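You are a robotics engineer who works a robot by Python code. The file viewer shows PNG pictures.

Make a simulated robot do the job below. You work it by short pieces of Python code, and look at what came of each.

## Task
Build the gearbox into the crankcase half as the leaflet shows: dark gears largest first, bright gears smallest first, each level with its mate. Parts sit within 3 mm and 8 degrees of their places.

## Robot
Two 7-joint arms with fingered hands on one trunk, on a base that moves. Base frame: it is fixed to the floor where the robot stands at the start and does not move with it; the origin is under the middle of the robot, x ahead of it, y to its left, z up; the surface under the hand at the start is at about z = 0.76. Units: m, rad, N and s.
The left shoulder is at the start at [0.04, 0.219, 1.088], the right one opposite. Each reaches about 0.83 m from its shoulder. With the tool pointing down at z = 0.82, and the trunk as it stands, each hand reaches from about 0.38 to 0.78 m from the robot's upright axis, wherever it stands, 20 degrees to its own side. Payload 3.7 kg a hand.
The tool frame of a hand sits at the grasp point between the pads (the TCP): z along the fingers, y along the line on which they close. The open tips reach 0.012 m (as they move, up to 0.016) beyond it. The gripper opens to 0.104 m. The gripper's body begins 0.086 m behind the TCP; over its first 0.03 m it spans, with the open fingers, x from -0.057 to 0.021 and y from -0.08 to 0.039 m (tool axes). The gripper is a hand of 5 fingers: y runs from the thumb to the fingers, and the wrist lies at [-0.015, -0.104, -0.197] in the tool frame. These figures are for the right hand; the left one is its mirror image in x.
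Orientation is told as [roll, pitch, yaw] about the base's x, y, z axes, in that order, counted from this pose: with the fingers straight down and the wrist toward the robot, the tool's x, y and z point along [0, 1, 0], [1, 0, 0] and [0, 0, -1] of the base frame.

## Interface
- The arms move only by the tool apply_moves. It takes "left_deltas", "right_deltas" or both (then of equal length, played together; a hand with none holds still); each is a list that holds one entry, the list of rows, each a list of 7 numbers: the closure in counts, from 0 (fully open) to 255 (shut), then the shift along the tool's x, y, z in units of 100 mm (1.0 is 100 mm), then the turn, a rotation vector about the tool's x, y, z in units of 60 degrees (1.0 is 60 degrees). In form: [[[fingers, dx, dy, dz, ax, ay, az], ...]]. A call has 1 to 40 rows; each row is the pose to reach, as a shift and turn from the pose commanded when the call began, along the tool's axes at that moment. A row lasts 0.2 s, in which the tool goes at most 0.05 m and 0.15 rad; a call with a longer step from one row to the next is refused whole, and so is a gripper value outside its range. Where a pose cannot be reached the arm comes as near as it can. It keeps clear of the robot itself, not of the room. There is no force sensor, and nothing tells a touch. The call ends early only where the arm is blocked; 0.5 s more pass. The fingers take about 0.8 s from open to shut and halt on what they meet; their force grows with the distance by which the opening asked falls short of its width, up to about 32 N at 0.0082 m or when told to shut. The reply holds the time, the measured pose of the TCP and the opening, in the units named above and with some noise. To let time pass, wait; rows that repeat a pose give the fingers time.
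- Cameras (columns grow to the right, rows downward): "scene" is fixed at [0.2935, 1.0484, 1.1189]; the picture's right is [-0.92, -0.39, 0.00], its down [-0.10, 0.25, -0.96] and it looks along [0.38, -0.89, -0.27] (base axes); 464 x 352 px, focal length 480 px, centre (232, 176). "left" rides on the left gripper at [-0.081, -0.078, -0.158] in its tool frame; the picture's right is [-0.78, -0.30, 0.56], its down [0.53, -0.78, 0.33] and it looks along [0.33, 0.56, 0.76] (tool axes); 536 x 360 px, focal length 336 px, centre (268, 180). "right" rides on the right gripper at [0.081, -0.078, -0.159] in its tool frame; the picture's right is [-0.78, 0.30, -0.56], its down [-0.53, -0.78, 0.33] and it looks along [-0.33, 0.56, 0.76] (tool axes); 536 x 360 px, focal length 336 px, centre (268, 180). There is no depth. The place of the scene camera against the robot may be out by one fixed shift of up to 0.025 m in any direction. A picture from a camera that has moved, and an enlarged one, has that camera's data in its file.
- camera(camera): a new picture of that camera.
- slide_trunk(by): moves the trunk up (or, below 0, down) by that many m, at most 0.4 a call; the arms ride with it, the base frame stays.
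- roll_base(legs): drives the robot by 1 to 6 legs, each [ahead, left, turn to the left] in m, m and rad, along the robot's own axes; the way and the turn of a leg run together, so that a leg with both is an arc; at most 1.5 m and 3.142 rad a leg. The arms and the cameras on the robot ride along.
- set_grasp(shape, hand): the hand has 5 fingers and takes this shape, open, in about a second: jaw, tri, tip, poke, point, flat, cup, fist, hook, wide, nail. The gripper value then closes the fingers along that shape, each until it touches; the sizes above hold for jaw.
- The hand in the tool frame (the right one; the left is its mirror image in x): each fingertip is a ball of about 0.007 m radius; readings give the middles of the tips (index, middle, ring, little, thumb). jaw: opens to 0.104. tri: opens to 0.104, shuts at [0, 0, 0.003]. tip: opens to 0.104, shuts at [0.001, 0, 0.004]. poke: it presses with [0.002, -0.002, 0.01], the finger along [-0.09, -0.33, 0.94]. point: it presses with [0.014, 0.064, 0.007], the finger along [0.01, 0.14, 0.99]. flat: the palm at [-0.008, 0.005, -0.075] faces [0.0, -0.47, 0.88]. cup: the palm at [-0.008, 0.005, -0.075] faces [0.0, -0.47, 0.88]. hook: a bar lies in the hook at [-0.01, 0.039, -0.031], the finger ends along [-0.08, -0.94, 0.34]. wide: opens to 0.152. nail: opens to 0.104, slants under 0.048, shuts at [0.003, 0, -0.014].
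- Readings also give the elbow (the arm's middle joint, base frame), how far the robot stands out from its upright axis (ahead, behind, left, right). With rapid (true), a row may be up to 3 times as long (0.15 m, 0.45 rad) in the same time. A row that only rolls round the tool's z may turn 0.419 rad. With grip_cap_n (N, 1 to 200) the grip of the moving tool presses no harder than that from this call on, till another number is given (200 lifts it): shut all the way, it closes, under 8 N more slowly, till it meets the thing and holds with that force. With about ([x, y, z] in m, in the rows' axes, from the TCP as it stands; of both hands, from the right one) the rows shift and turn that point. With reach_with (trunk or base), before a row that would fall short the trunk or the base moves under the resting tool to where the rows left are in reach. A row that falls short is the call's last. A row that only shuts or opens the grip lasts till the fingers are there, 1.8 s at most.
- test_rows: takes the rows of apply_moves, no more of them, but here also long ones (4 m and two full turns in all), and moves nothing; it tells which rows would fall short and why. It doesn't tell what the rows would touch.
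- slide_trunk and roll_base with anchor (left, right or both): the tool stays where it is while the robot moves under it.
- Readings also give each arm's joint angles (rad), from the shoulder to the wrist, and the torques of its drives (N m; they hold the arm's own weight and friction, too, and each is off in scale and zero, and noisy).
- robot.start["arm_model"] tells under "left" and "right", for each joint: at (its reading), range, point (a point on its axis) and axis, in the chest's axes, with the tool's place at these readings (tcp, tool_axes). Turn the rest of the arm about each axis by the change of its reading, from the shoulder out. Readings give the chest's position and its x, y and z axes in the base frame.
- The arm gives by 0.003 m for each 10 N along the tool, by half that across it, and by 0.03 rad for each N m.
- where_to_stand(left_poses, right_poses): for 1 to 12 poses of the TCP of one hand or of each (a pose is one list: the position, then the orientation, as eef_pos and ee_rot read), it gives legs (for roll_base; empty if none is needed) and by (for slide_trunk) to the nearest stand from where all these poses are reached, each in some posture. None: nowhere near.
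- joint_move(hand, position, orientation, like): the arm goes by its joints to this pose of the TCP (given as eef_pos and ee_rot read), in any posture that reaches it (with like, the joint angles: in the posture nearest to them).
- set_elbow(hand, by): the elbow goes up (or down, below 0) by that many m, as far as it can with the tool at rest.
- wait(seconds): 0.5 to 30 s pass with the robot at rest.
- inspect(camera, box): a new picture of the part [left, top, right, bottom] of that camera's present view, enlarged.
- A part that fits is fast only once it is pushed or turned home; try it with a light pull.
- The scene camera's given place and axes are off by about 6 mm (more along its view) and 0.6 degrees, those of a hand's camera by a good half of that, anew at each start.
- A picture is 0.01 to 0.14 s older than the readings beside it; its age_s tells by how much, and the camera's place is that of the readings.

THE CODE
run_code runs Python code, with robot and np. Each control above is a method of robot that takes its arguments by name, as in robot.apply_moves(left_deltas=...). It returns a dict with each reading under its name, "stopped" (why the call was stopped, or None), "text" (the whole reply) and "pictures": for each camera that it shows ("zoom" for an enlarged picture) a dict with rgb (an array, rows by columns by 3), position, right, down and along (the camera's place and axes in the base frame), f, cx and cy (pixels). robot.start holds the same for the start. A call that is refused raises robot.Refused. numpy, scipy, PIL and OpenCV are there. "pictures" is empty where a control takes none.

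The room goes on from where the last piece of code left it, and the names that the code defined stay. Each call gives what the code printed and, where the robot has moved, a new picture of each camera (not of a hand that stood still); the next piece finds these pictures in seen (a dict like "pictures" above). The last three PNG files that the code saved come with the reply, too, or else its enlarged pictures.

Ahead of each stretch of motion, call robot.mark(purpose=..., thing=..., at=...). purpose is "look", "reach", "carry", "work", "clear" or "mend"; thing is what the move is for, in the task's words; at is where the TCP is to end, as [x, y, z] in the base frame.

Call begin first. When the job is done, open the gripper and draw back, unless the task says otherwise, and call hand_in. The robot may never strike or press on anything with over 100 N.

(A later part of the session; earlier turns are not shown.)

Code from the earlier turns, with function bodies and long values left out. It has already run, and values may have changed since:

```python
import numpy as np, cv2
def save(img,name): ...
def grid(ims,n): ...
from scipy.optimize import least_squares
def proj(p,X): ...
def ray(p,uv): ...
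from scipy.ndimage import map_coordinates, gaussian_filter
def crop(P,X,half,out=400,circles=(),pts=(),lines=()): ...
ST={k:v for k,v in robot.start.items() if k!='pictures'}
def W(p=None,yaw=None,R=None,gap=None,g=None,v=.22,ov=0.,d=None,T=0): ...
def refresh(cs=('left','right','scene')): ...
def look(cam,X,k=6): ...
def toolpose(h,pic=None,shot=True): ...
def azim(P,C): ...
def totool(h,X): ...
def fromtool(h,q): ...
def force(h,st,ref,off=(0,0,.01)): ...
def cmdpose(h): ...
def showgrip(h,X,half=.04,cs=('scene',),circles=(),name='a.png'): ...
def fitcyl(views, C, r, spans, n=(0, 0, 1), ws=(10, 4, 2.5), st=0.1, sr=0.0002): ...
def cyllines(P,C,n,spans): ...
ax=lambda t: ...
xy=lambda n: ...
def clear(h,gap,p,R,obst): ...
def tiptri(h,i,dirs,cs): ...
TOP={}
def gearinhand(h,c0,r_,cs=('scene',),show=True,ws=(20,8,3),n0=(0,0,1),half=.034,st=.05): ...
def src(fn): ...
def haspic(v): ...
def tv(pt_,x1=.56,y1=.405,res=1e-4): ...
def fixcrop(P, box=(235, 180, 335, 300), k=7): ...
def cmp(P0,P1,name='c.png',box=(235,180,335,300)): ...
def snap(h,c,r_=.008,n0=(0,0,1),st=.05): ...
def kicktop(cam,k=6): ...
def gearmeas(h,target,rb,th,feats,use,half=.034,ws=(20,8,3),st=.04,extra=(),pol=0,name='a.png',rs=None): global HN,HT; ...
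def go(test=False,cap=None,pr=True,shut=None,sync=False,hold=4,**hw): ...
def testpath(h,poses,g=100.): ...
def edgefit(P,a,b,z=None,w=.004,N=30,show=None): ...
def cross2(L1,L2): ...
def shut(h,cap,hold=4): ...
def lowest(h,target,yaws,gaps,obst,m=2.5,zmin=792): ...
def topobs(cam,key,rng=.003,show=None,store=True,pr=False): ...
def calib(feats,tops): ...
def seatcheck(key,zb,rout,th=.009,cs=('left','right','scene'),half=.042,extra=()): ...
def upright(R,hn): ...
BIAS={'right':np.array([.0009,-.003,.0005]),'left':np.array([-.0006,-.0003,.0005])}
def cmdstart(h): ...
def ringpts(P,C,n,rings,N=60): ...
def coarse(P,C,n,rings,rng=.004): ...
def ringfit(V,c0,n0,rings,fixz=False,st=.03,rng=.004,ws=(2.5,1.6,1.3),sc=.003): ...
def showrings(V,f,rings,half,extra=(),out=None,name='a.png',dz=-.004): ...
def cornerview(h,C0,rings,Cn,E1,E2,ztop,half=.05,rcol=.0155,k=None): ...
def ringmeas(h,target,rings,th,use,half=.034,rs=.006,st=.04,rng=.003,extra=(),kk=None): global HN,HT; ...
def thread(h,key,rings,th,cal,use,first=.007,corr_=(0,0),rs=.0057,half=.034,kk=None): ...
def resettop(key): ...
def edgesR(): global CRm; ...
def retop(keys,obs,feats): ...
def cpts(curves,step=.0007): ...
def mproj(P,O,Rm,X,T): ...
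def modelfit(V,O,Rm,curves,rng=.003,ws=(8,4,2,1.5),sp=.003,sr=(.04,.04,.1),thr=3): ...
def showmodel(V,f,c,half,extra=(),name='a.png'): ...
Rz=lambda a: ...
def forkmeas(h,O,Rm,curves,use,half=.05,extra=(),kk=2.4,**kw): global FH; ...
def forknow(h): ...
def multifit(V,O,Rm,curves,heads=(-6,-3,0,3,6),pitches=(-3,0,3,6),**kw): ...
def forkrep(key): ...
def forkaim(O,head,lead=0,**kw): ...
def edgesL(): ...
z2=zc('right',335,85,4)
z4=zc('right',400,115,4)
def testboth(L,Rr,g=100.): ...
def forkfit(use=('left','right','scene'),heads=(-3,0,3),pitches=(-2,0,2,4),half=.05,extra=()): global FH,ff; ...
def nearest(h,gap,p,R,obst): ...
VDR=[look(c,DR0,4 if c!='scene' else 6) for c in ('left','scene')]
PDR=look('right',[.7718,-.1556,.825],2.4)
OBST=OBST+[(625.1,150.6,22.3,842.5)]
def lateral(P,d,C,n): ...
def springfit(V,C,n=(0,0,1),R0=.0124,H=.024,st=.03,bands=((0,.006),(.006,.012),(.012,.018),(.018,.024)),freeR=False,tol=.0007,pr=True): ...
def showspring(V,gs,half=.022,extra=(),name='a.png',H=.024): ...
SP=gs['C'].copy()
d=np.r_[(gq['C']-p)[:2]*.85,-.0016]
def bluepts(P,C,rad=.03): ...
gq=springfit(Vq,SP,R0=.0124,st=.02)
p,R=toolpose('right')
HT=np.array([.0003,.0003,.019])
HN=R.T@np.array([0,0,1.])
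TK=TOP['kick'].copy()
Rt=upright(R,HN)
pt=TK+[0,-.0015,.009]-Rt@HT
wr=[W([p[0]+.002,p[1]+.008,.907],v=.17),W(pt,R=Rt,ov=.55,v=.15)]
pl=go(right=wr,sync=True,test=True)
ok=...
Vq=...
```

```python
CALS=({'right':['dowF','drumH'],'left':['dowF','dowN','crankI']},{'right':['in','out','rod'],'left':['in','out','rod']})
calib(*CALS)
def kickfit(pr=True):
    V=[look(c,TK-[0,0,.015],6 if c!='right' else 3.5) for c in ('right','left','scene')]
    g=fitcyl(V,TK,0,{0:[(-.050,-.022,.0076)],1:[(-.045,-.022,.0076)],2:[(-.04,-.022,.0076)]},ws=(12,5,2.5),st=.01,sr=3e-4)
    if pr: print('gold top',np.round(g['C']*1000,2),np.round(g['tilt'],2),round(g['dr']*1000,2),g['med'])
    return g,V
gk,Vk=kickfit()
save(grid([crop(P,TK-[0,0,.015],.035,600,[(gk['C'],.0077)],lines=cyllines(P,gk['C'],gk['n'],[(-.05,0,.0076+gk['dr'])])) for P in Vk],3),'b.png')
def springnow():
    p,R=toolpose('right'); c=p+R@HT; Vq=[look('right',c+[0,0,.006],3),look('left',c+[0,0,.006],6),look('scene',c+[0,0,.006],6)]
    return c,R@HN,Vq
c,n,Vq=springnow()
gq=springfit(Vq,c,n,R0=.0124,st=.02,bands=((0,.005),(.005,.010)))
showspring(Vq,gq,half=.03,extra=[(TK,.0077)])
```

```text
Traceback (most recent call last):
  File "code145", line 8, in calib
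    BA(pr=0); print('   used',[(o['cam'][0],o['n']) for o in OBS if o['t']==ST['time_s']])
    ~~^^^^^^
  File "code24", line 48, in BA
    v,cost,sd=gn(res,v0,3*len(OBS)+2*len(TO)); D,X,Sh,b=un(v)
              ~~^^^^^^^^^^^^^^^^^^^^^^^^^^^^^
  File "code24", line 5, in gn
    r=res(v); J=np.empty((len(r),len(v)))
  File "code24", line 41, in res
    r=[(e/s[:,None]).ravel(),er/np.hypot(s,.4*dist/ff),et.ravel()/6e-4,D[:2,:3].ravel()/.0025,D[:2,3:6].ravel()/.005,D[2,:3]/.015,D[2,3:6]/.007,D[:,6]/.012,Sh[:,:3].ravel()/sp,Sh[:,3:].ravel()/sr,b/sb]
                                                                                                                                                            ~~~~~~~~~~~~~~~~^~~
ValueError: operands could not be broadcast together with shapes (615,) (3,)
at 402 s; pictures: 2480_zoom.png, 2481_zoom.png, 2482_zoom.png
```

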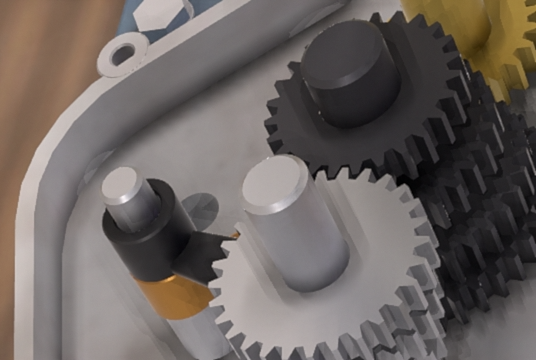

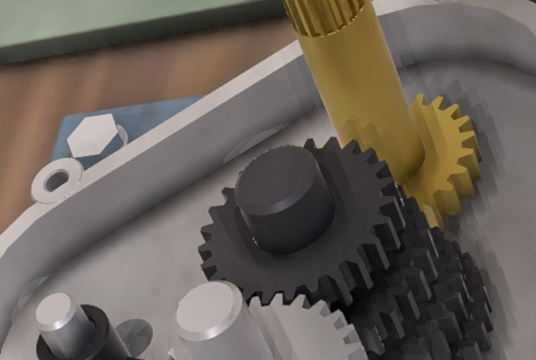

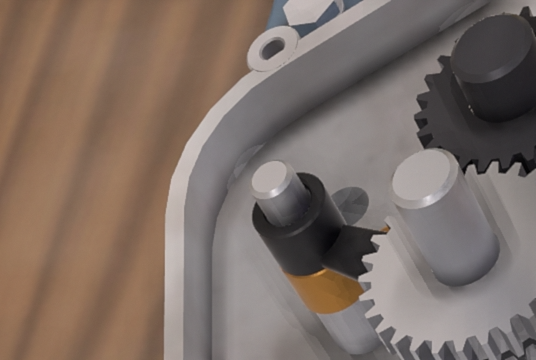

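```python
SPR=SP.copy(); SP=6e-4; SR=5e-4
calib(*CALS)
def kickfit(pr=True):
    V=[look(c,TK-[0,0,.015],6 if c!='right' else 3.5) for c in ('right','left','scene')]
    g=fitcyl(V,TK,0,{0:[(-.050,-.022,.0076)],1:[(-.045,-.022,.0076)],2:[(-.04,-.022,.0076)]},ws=(12,5,2.5),st=.01,sr=3e-4)
    if pr: print('gold top',np.round(g['C']*1000,2),np.round(g['tilt'],2),round(g['dr']*1000,2),g['med'])
    return g,V
gk,Vk=kickfit()
save(grid([crop(P,TK-[0,0,.015],.035,600,[(gk['C'],.0077)],lines=cyllines(P,gk['C'],gk['n'],[(-.05,0,.0076+gk['dr'])])) for P in Vk],3),'b.png')
def springnow():
    p,R=toolpose('right'); c=p+R@HT; Vq=[look('right',c+[0,0,.006],3),look('left',c+[0,0,.006],6),look('scene',c+[0,0,.006],6)]
    return c,R@HN,Vq
c,n,Vq=springnow()
gq=springfit(Vq,c,n,R0=.0124,st=.02,bands=((0,.005),(.005,.010)))
showspring(Vq,gq,half=.03,extra=[(TK,.0077)])
```

```text
used [('r', 'dowF'), ('r', 'drumH'), ('l', 'dowF'), ('l', 'dowN'), ('l', 'crankI'), ('r', 'tIn'), ('r', 'tOut'), ('r', 'tRod'), ('l', 'tIn'), ('l', 'tOut'), ('l', 'tRod')]
gold top [615.41  66.29 872.8 ] [-0.24 -0.24] 0.14 [np.float64(0.47), np.float64(0.54), np.float64(0.18)]
axis [614.62  66.09 880.85] tilt [0.26 0.28] R 12.40 [[(-1, -0.65), (-1, 0.02)], [(-1, 0.01), (-1, 0.2)], [(-1, -0.09)]]
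at 402 s; pictures: b.png, a.png
```

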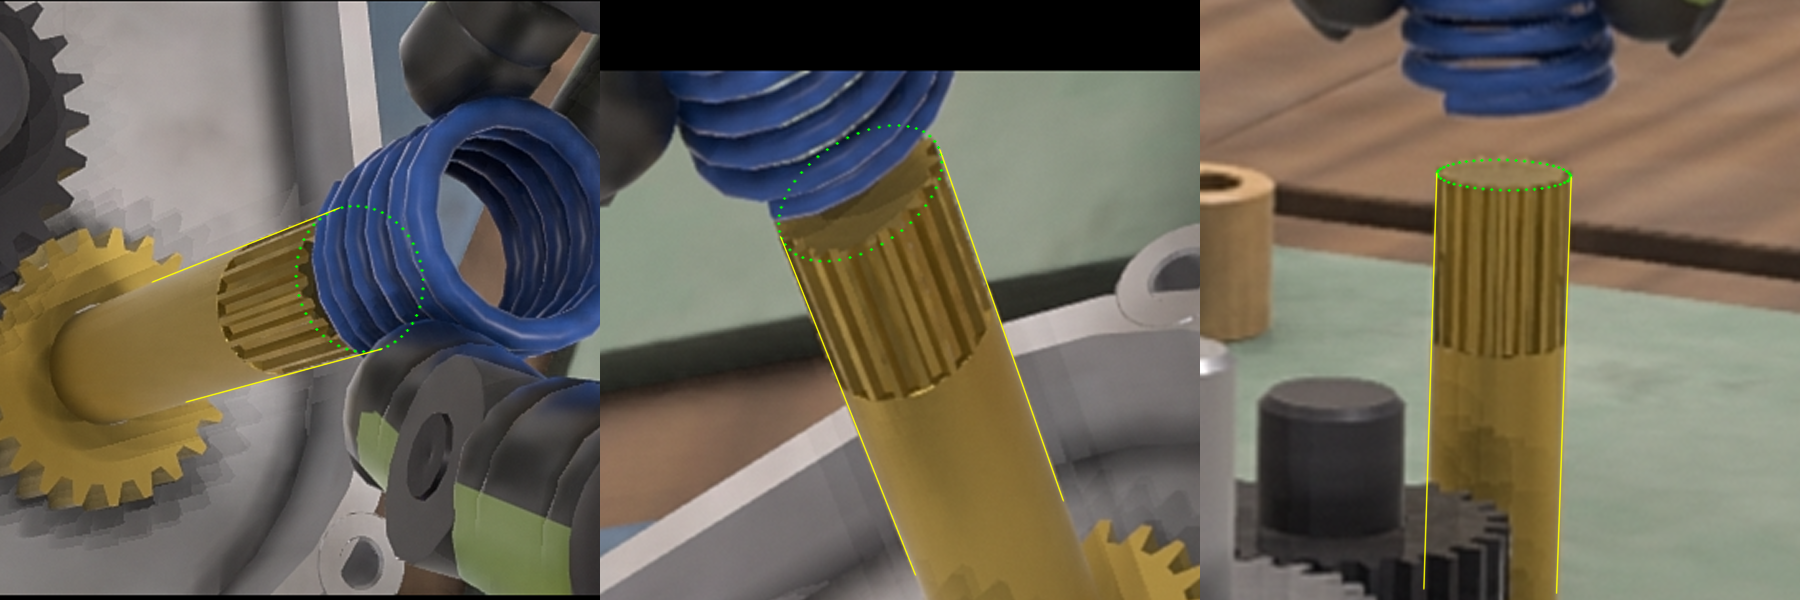

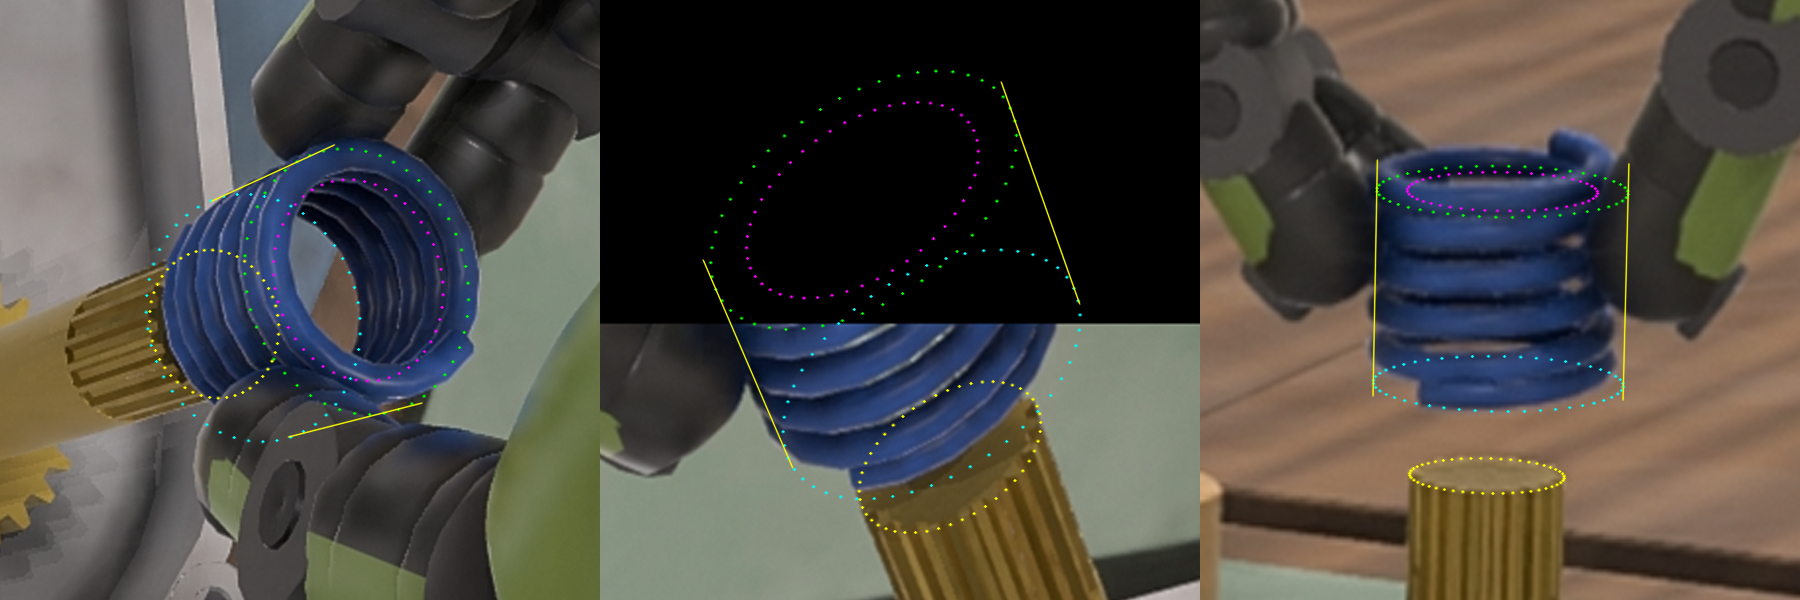

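```python
TK=np.array([.6155,.0661,.8728]); TOP['kick']=TK.copy()
c=np.array([.6155,.0656,.8818]); n=np.array([.012,.004,1]); n/=np.linalg.norm(n)
p,R=toolpose('right'); HT=totool('right',c); HN=R.T@n; print(np.round(HT*1000,2))
showspring(Vq,dict(C=c,n=n,R=.0123),half=.03,extra=[(TK,.0077)],name='b.png')
lag=cmdpose('right')+BIAS['right']; print(np.round(lag*1000,2))
r=go(right=[W(d=[0,.0004,-.0068],T=.6)])
refresh(); calib(*CALS)
c,n,Vq=springnow(); print('spring-shaft',np.round((c-TK)*1000,2))
showspring(Vq,dict(C=c,n=n,R=.0123),half=.03,extra=[(TK,.0077)])
```

```text
[ 0.91 -0.09 18.05]
[ 0.13 -0.85  0.69]
right t 403.5 n 3 at [615.82  65.85 894.  ] rpy [ 0.   -0.05 -2.82] err [0.32 0.74 0.95] [0.06 0.09 0.08] gap 0.0187 stopped None
   used [('r', 'dowF'), ('r', 'drumH'), ('l', 'dowF'), ('l', 'dowN'), ('l', 'crankI'), ('r', 'tIn'), ('r', 'tOut'), ('r', 'tRod'), ('l', 'tIn'), ('l', 'tOut'), ('l', 'tRod')]
spring-shaft [0.28 0.65 3.15]
at 403 s; pictures: scene, right, b.png, a.png
```

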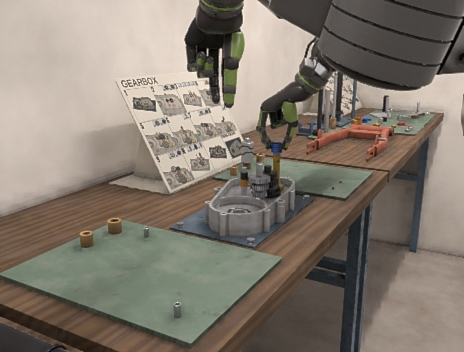

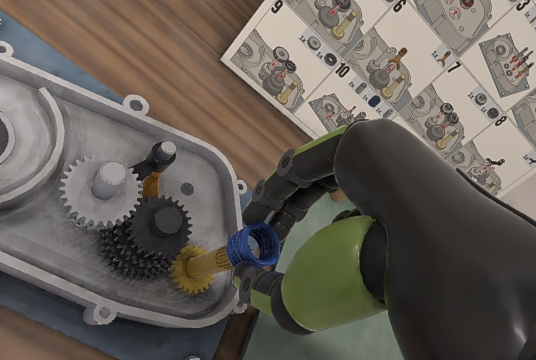

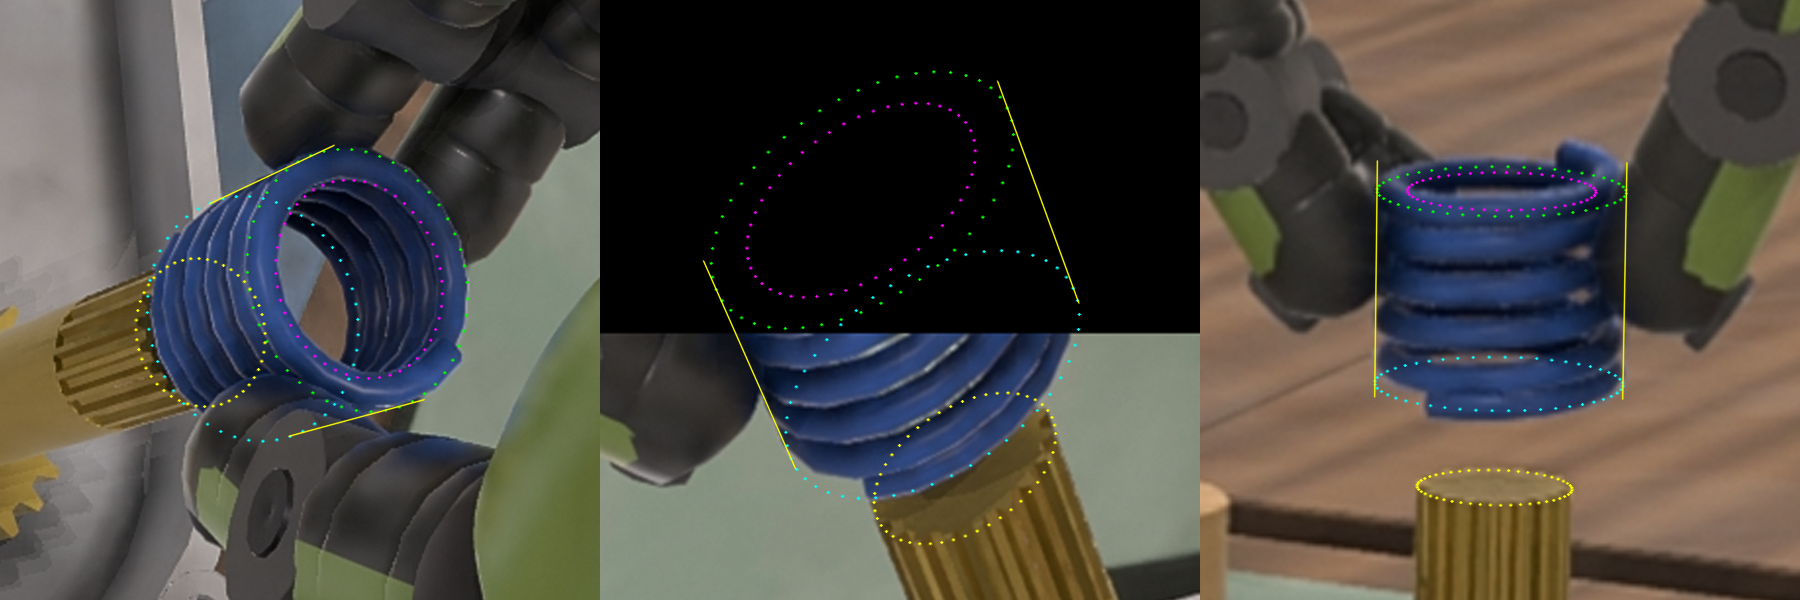

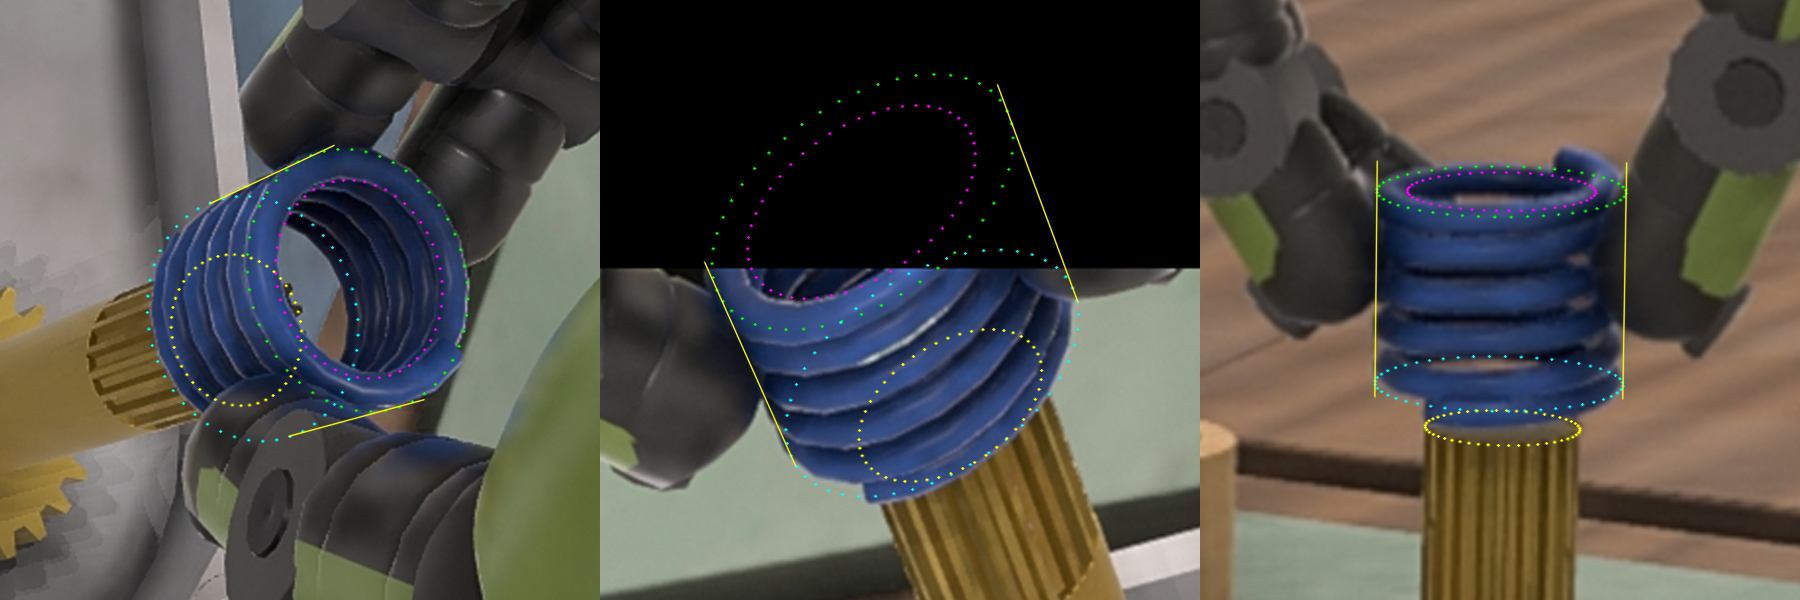

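```python
ref=dict(ST)
r=go(right=[W(d=[-.0002,-.0005,-.010],T=.7)])
refresh(); calib(*CALS); print(force('right',ST,ref)[0])
c,n,Vq=springnow(); print('spring-shaft',np.round((c-TK)*1000,2))
showspring(Vq,dict(C=c,n=n,R=.0123),half=.03,extra=[(TK,.0077)])
```

```text
right t 404.4 n 4 at [616.23  64.62 885.87] rpy [-0.02 -0.08 -2.86] err [ 0.62 -0.72  1.87] [-0.02 -0.02 -0.04] gap 0.0187 stopped None
   used [('r', 'dowF'), ('r', 'drumH'), ('l', 'dowF'), ('l', 'dowN'), ('l', 'crankI'), ('r', 'tIn'), ('r', 'tOut'), ('r', 'tRod'), ('l', 'tIn'), ('l', 'tOut'), ('l', 'tRod')]
[ 1.6  0.5 -2.7]
spring-shaft [-0.51 -0.06 -5.59]
at 404 s; pictures: scene, right, a.png
```

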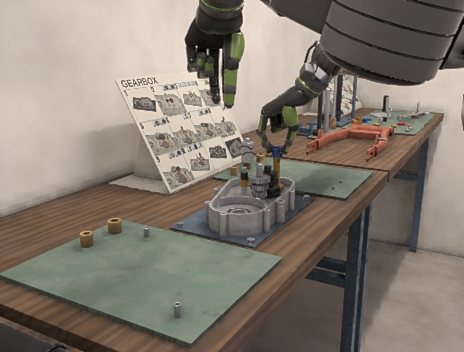

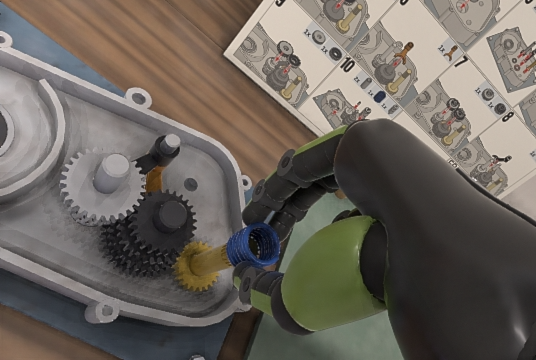

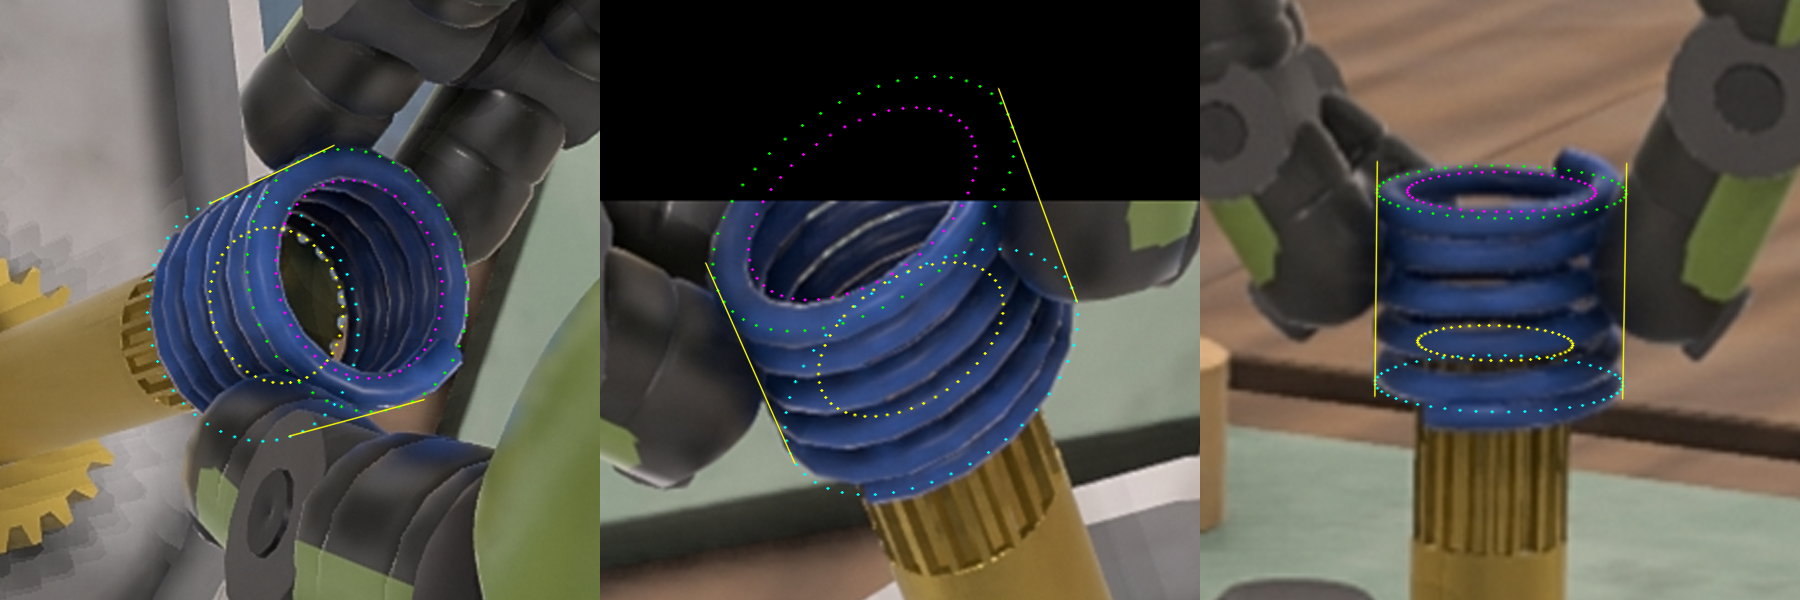

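```python
p,R=toolpose('right'); dz=.8045-c[2]
cl=[nearest('right',g_,p*1000+[0,0,dz*1000],R,OBST) for g_ in (19,30)]; print(dz,cl,[round(float(clear('right',g_,p*1000+[0,0,dz*1000],R,OBST)),1) for g_ in (19,30)])
if min(x[0] for x in cl)>2:
    ref=dict(ST)
    r=go(right=[W(d=[.0004,.0002,dz],v=.075)])
    refresh(); print(force('right',ST,ref)[0])
    c,n,Vq=springnow(); print('spring',np.round(c*1000,2))
    showspring(Vq,dict(C=c,n=n,R=.0123),half=.04,extra=[(np.r_[TK[:2],.8015],.0155)])
```

```text
-0.06270840472014716 [(1.8, [-0.0, -17.0, 3.0], (615.6, 65.9, 7.7, 872.8)), (7.2, [-0.0, -23.0, 3.0], (615.6, 65.9, 7.7, 872.8))] [1.8, 7.2]
at 404 s; pictures: none, as the robot has not moved
```

```python
ref=dict(ST)
robot.mark(purpose='carry',thing='blue spring',at=[float(p[0]),float(p[1]),float(p[2]+dz)])
r=go(right=[W(d=[.0004,.0002,dz],v=.075)])
refresh(); print(force('right',ST,ref)[0])
calib({'right':['drumH'],'left':['dowF','dowN','crankI']},{'right':['in','out'],'left':['in','out','rod']})
c,n,Vq=springnow(); print('spring',np.round(c*1000,2))
showspring(Vq,dict(C=c,n=n,R=.0123),half=.04,extra=[(np.r_[TK[:2],.8015],.0155)])
```

```text
right t 406.1 n 7 at [616.78  65.87 822.51] rpy [-0.05 -0.08 -2.76] err [ 1.36  0.54 -0.04] [-0.03 -0.02  0.09] gap 0.0187 stopped None
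[-1.8 -0.1  2.7]
   used [('r', 'drumH'), ('l', 'dowF'), ('l', 'dowN'), ('l', 'crankI'), ('r', 'tIn'), ('r', 'tOut'), ('l', 'tIn'), ('l', 'tOut'), ('l', 'tRod')]
spring [616.68  66.   804.81]
at 406 s; pictures: scene, right, a.png
```

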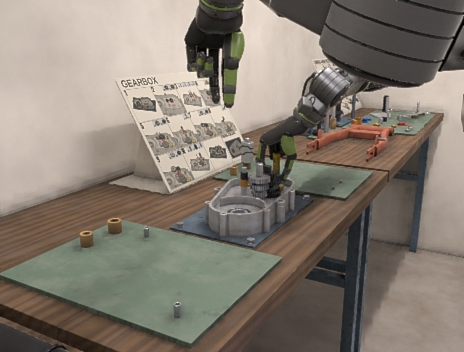

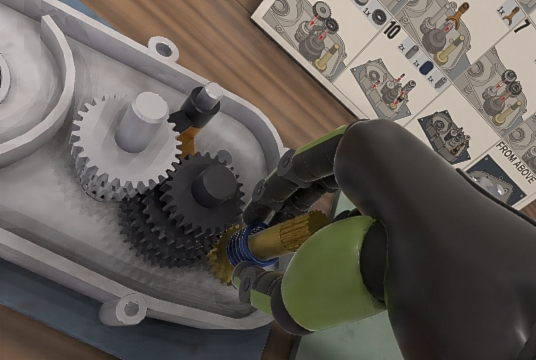

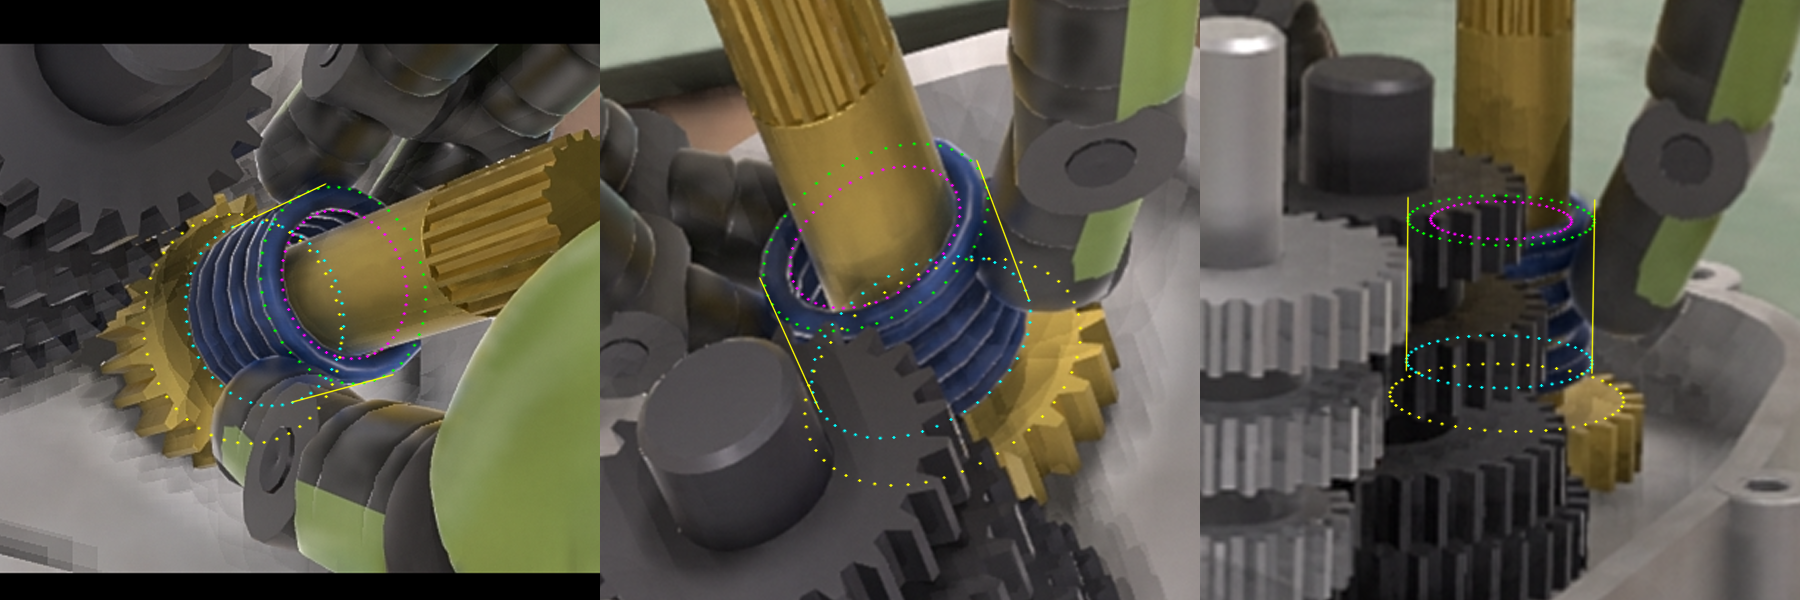

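```python
p,R=toolpose('right')
robot.mark(purpose='clear',thing='blue spring',at=[float(x) for x in p+[0,0,.085]])
r=go(right=[W(gap=.031,T=.6),W(d=[-.0008,0,.085],v=.15)])
refresh(); calib(*CALS)
c=np.r_[TK[:2],.8015]; Vq=[look('right',c+[0,0,.01],4),look('left',c+[0,0,.01],6),look('scene',c+[0,0,.01],6)]
showspring(Vq,dict(C=c,n=np.array([0,0,1.]),R=.0123),half=.035,extra=[(c,.0168)])
OBST=OBST+[(615.5,66.1,12.5,825.5)]
D0=np.array([.7718,-.1556,.845])
VD=[PDR,look('scene',D0-[0,0,.025],6)]+VDR[:1]
gd=fitcyl(VD,D0,0,{0:[(-.054,-.004,.0169)],1:[(-.054,-.004,.0169)],2:[(-.054,-.03,.0169)]},ws=(14,6,2.5),st=.02,sr=2e-4)
print(np.round(gd['C']*1000,2),np.round(gd['tilt'],2),gd['dr'],gd['med'])
save(grid([crop(P,D0-[0,0,.025],.055,600,[(gd['C'],.0159),(gd['C']-gd['n']*.056,.0169),(gd['C']+gd['n']*.0095,.005)],lines=cyllines(P,gd['C'],gd['n'],[(-.056,0,.0169+gd['dr'])])) for P in VD],3),'b.png')
```

```text
right t 408.9 n 8 at [615.92  67.58 907.83] rpy [-0.04 -0.11 -2.85] err [ 0.01  2.47 -0.03] [ 0.03 -0.02 -0.09] gap 0.0289 stopped None
   used [('r', 'dowF'), ('r', 'drumH'), ('l', 'dowF'), ('l', 'dowN'), ('l', 'crankI'), ('r', 'tIn'), ('r', 'tOut'), ('r', 'tRod'), ('l', 'tIn'), ('l', 'tOut'), ('l', 'tRod')]
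[ 772.09 -156.58  845.  ] [-0.55  0.1 ] -5.185784415534044e-05 [np.float64(0.56), np.float64(0.49), np.float64(1.2)]
at 409 s; pictures: scene, right, a.png, b.png
```

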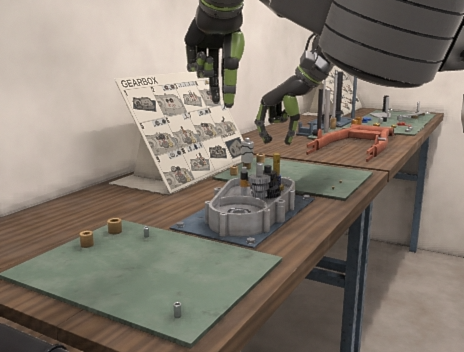

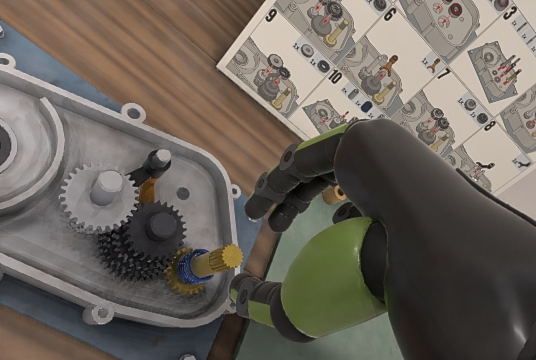

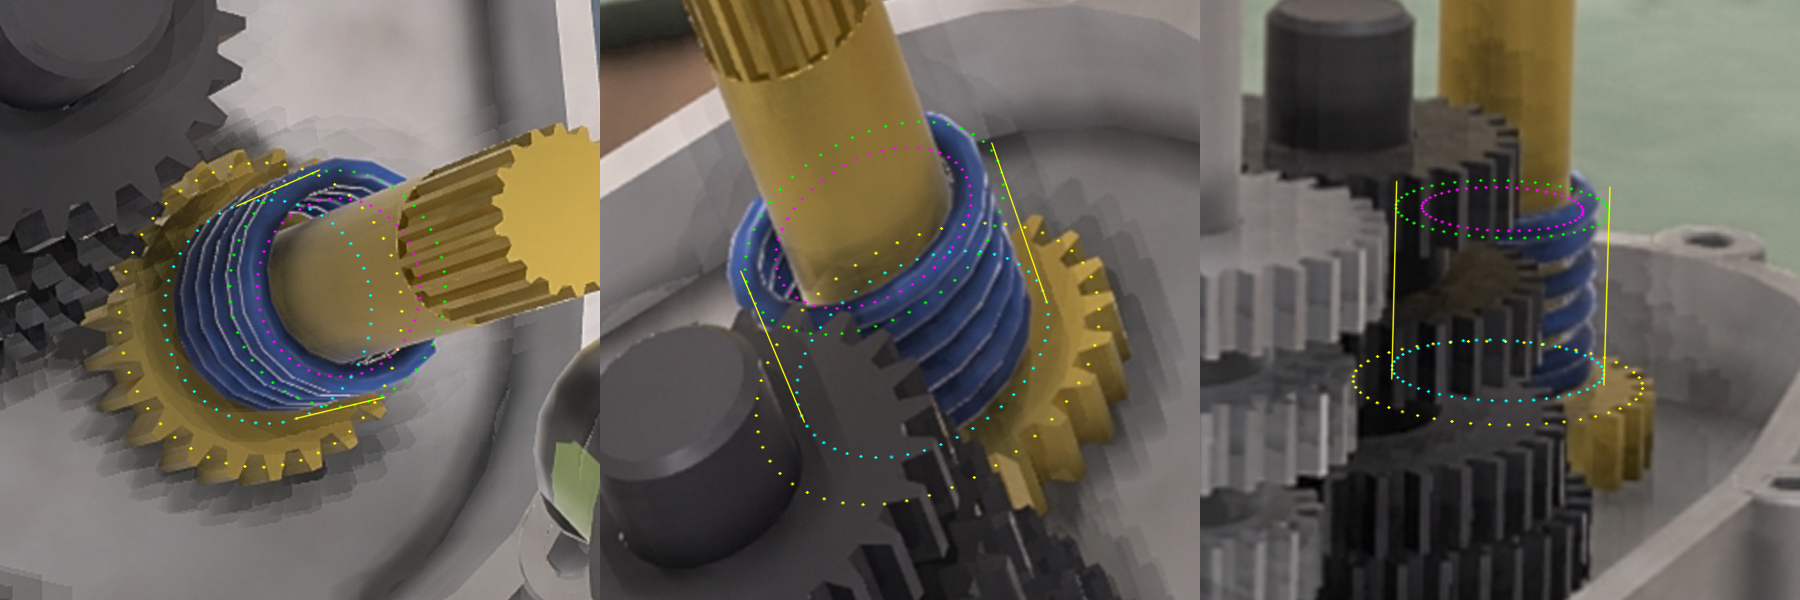

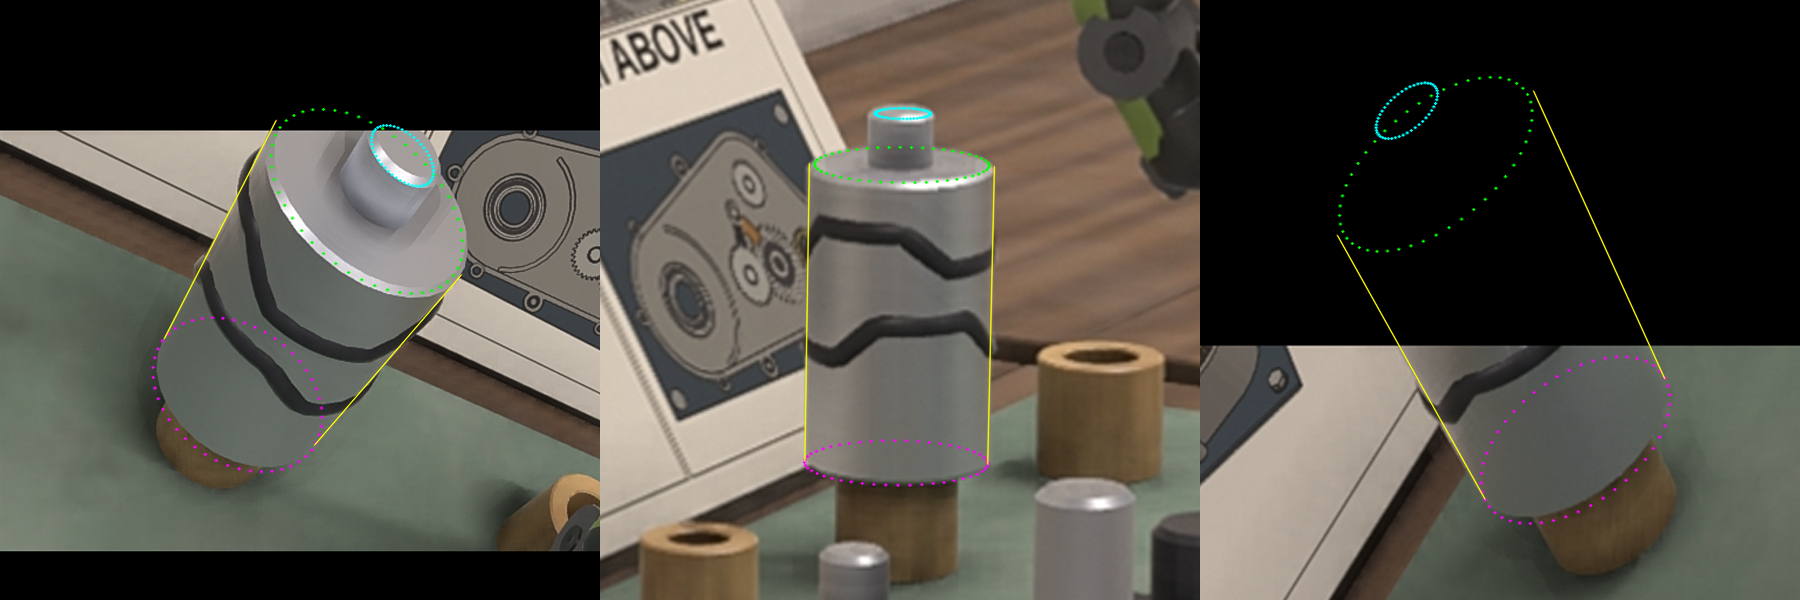

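```python
def unwrap(P,C,r=.0169,z0=-.056,z1=0,res=2e-4):
    az=np.radians(np.arange(0,360,.5)); z=np.arange(z1,z0,-res)
    X=np.stack(np.broadcast_arrays(C[0]+r*np.cos(az)[None],C[1]+r*np.sin(az)[None],C[2]+z[:,None]),-1); uv=(proj(P,X)-.5).astype(np.float32)
    im=cv2.remap(P['rgb'],uv[...,0],uv[...,1],cv2.INTER_CUBIC); a0=np.radians(azim(P,C)); im[:,np.cos(az-a0)<.12]=0
    for a in range(0,360,30): cv2.putText(im,str(a),(a*2,12),0,.4,(255,255,0),1); cv2.line(im,(a*2,14),(a*2,22),(255,255,0),1)
    return im
U=[unwrap(P,gd['C']) for P in VD[:2]]
save(cv2.resize(np.vstack(U),None,fx=2,fy=1.4),'a.png')
cr=lambda z,x,y,h:cv2.resize(z['rgb'][max(0,int(y-h)):int(y+h),int(x-h):int(x+h)],(620,620),interpolation=cv2.INTER_CUBIC)
save(np.hstack([cr(z2,(1415-911)/1.7,310/1.7,45),cr(z2,(1590-911)/1.7,250/1.7,40),cr(z4,(1335-911)/1.7,(925-612)/1.7,40)]),'b.png')
```

```text
at 409 s; pictures: a.png, b.png
```

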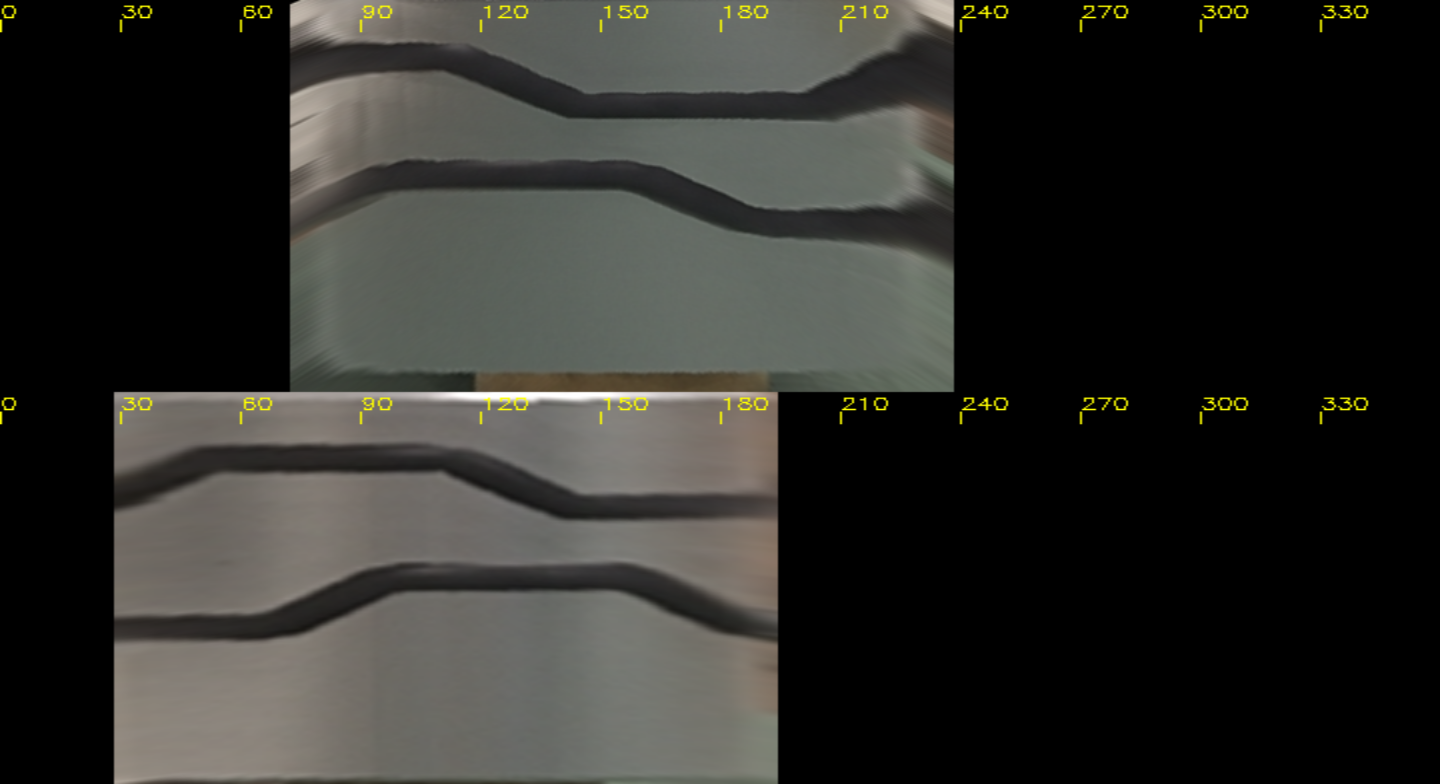

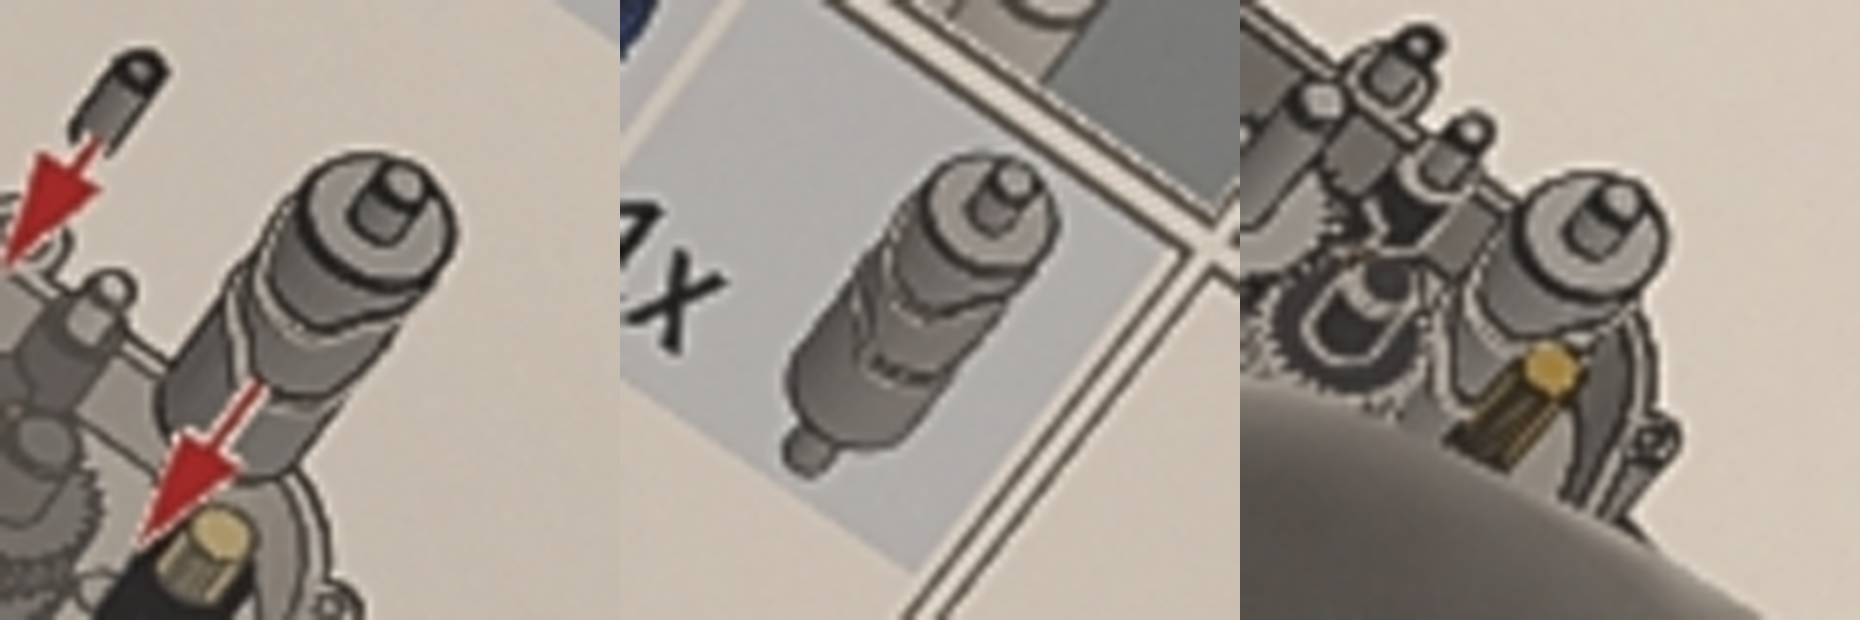

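```python
X3=np.array([[634.4,238.1,792.4],[567.5,186.9,808.4],[711.8,163.2,808.4],[603.3,23.8,808.6],[694,56,808.5],[566.4,112.1,808.4],[625,150.6,870.7],[615.5,66,872.8],[667,130,853],[621,110.7,856.7]])
uv=(np.array([[1207,286],[1209,360],[1341,293],[1367,459],[1420,384],[1278,416],[1329,296],[1392,366],[1364,303],[1349,345]])-[911,0])/1.7
Xn=(X3-[640,120,820])/100
def pj(a,X): 
    Xh=np.c_[X.reshape(-1,3),np.ones(X.size//3)]; return ((Xh@a[:8].reshape(2,4).T)/(1+Xh[:,:3]@a[8:])[:,None]).reshape(X.shape[:-1]+(2,))
a0=np.r_[np.linalg.lstsq(np.c_[Xn,np.ones(len(Xn))],uv,rcond=None)[0].T.ravel(),0,0,0]
a=least_squares(lambda a:np.r_[(pj(a,Xn)-uv).ravel(),a[8:]*15],a0).x; print(np.round(pj(a,Xn)-uv,1).tolist())
top=(np.array([1431,288.])-[911,0])/1.7
s_=least_squares(lambda z:pj(a,(np.array([677.2,94.5,z[0]])-[640,120,820])/100)-top,[900.]); zl=s_.x[0]; print(zl,s_.fun)
Cn_=(np.array([677.2,94.5,zl])-[640,120,820])/100; J=np.array([(pj(a,Cn_+e*1e-3)-pj(a,Cn_))/1e-3 for e in np.eye(3)]).T; vd=np.cross(J[0],J[1]); vd*=np.sign(vd[2]); va=np.degrees(np.arctan2(vd[1],vd[0]))%360; print('view az',va,np.degrees(np.arcsin(vd[2]/np.linalg.norm(vd))))
K=9; x0,y0=int(top[0]-48),int(top[1]-18); base_=cv2.resize(z2['rgb'][y0:y0+75,x0:x0+70],None,fx=K,fy=K,interpolation=cv2.INTER_CUBIC)
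tw=lambda t:np.interp((t-52)%180,[0,60,90,150,180],[1,1,0,0,1])
ims=[]
for dlt in (0,30,45,60,90,135):
    im=base_.copy(); az=np.arange(va-85,va+85,6.); sh_=top-pj(a,Cn_)
    for zc_,ph in ((-16.2,0),(-33.2,45)):
        Xg=np.c_[677.2+17.2*np.cos(np.radians(az)),94.5+17.2*np.sin(np.radians(az)),zl+zc_+7*tw(az-ph-dlt)]
        for q_ in pj(a,(Xg-[640,120,820])/100)+sh_: cv2.circle(im,tuple(int(x) for x in (q_-[x0,y0])*K),3,(0,255,0),-1)
    th=np.radians(np.arange(0,360,10)); 
    for q_ in pj(a,(np.c_[677.2+16.5*np.cos(th),94.5+16.5*np.sin(th),zl+0*th]-[640,120,820])/100)+sh_: cv2.circle(im,tuple(int(x) for x in (q_-[x0,y0])*K),2,(255,0,255),-1)
    cv2.putText(im,str(dlt),(10,30),0,1,(255,0,0),2); ims.append(im)
save(grid(ims,3),'a.png')
```

```text
[[-0.9, 1.9], [1.1, -1.3], [1.5, -1.9], [2.9, -0.1], [-2.7, 0.9], [-2.1, -0.0], [-0.3, 0.1], [-0.8, 0.8], [1.4, 0.5], [-0.2, -0.9]]
895.1677650198312 [0.4506 0.3455]
view az 193.14552386969086 40.533594135013395
at 409 s; pictures: a.png
```

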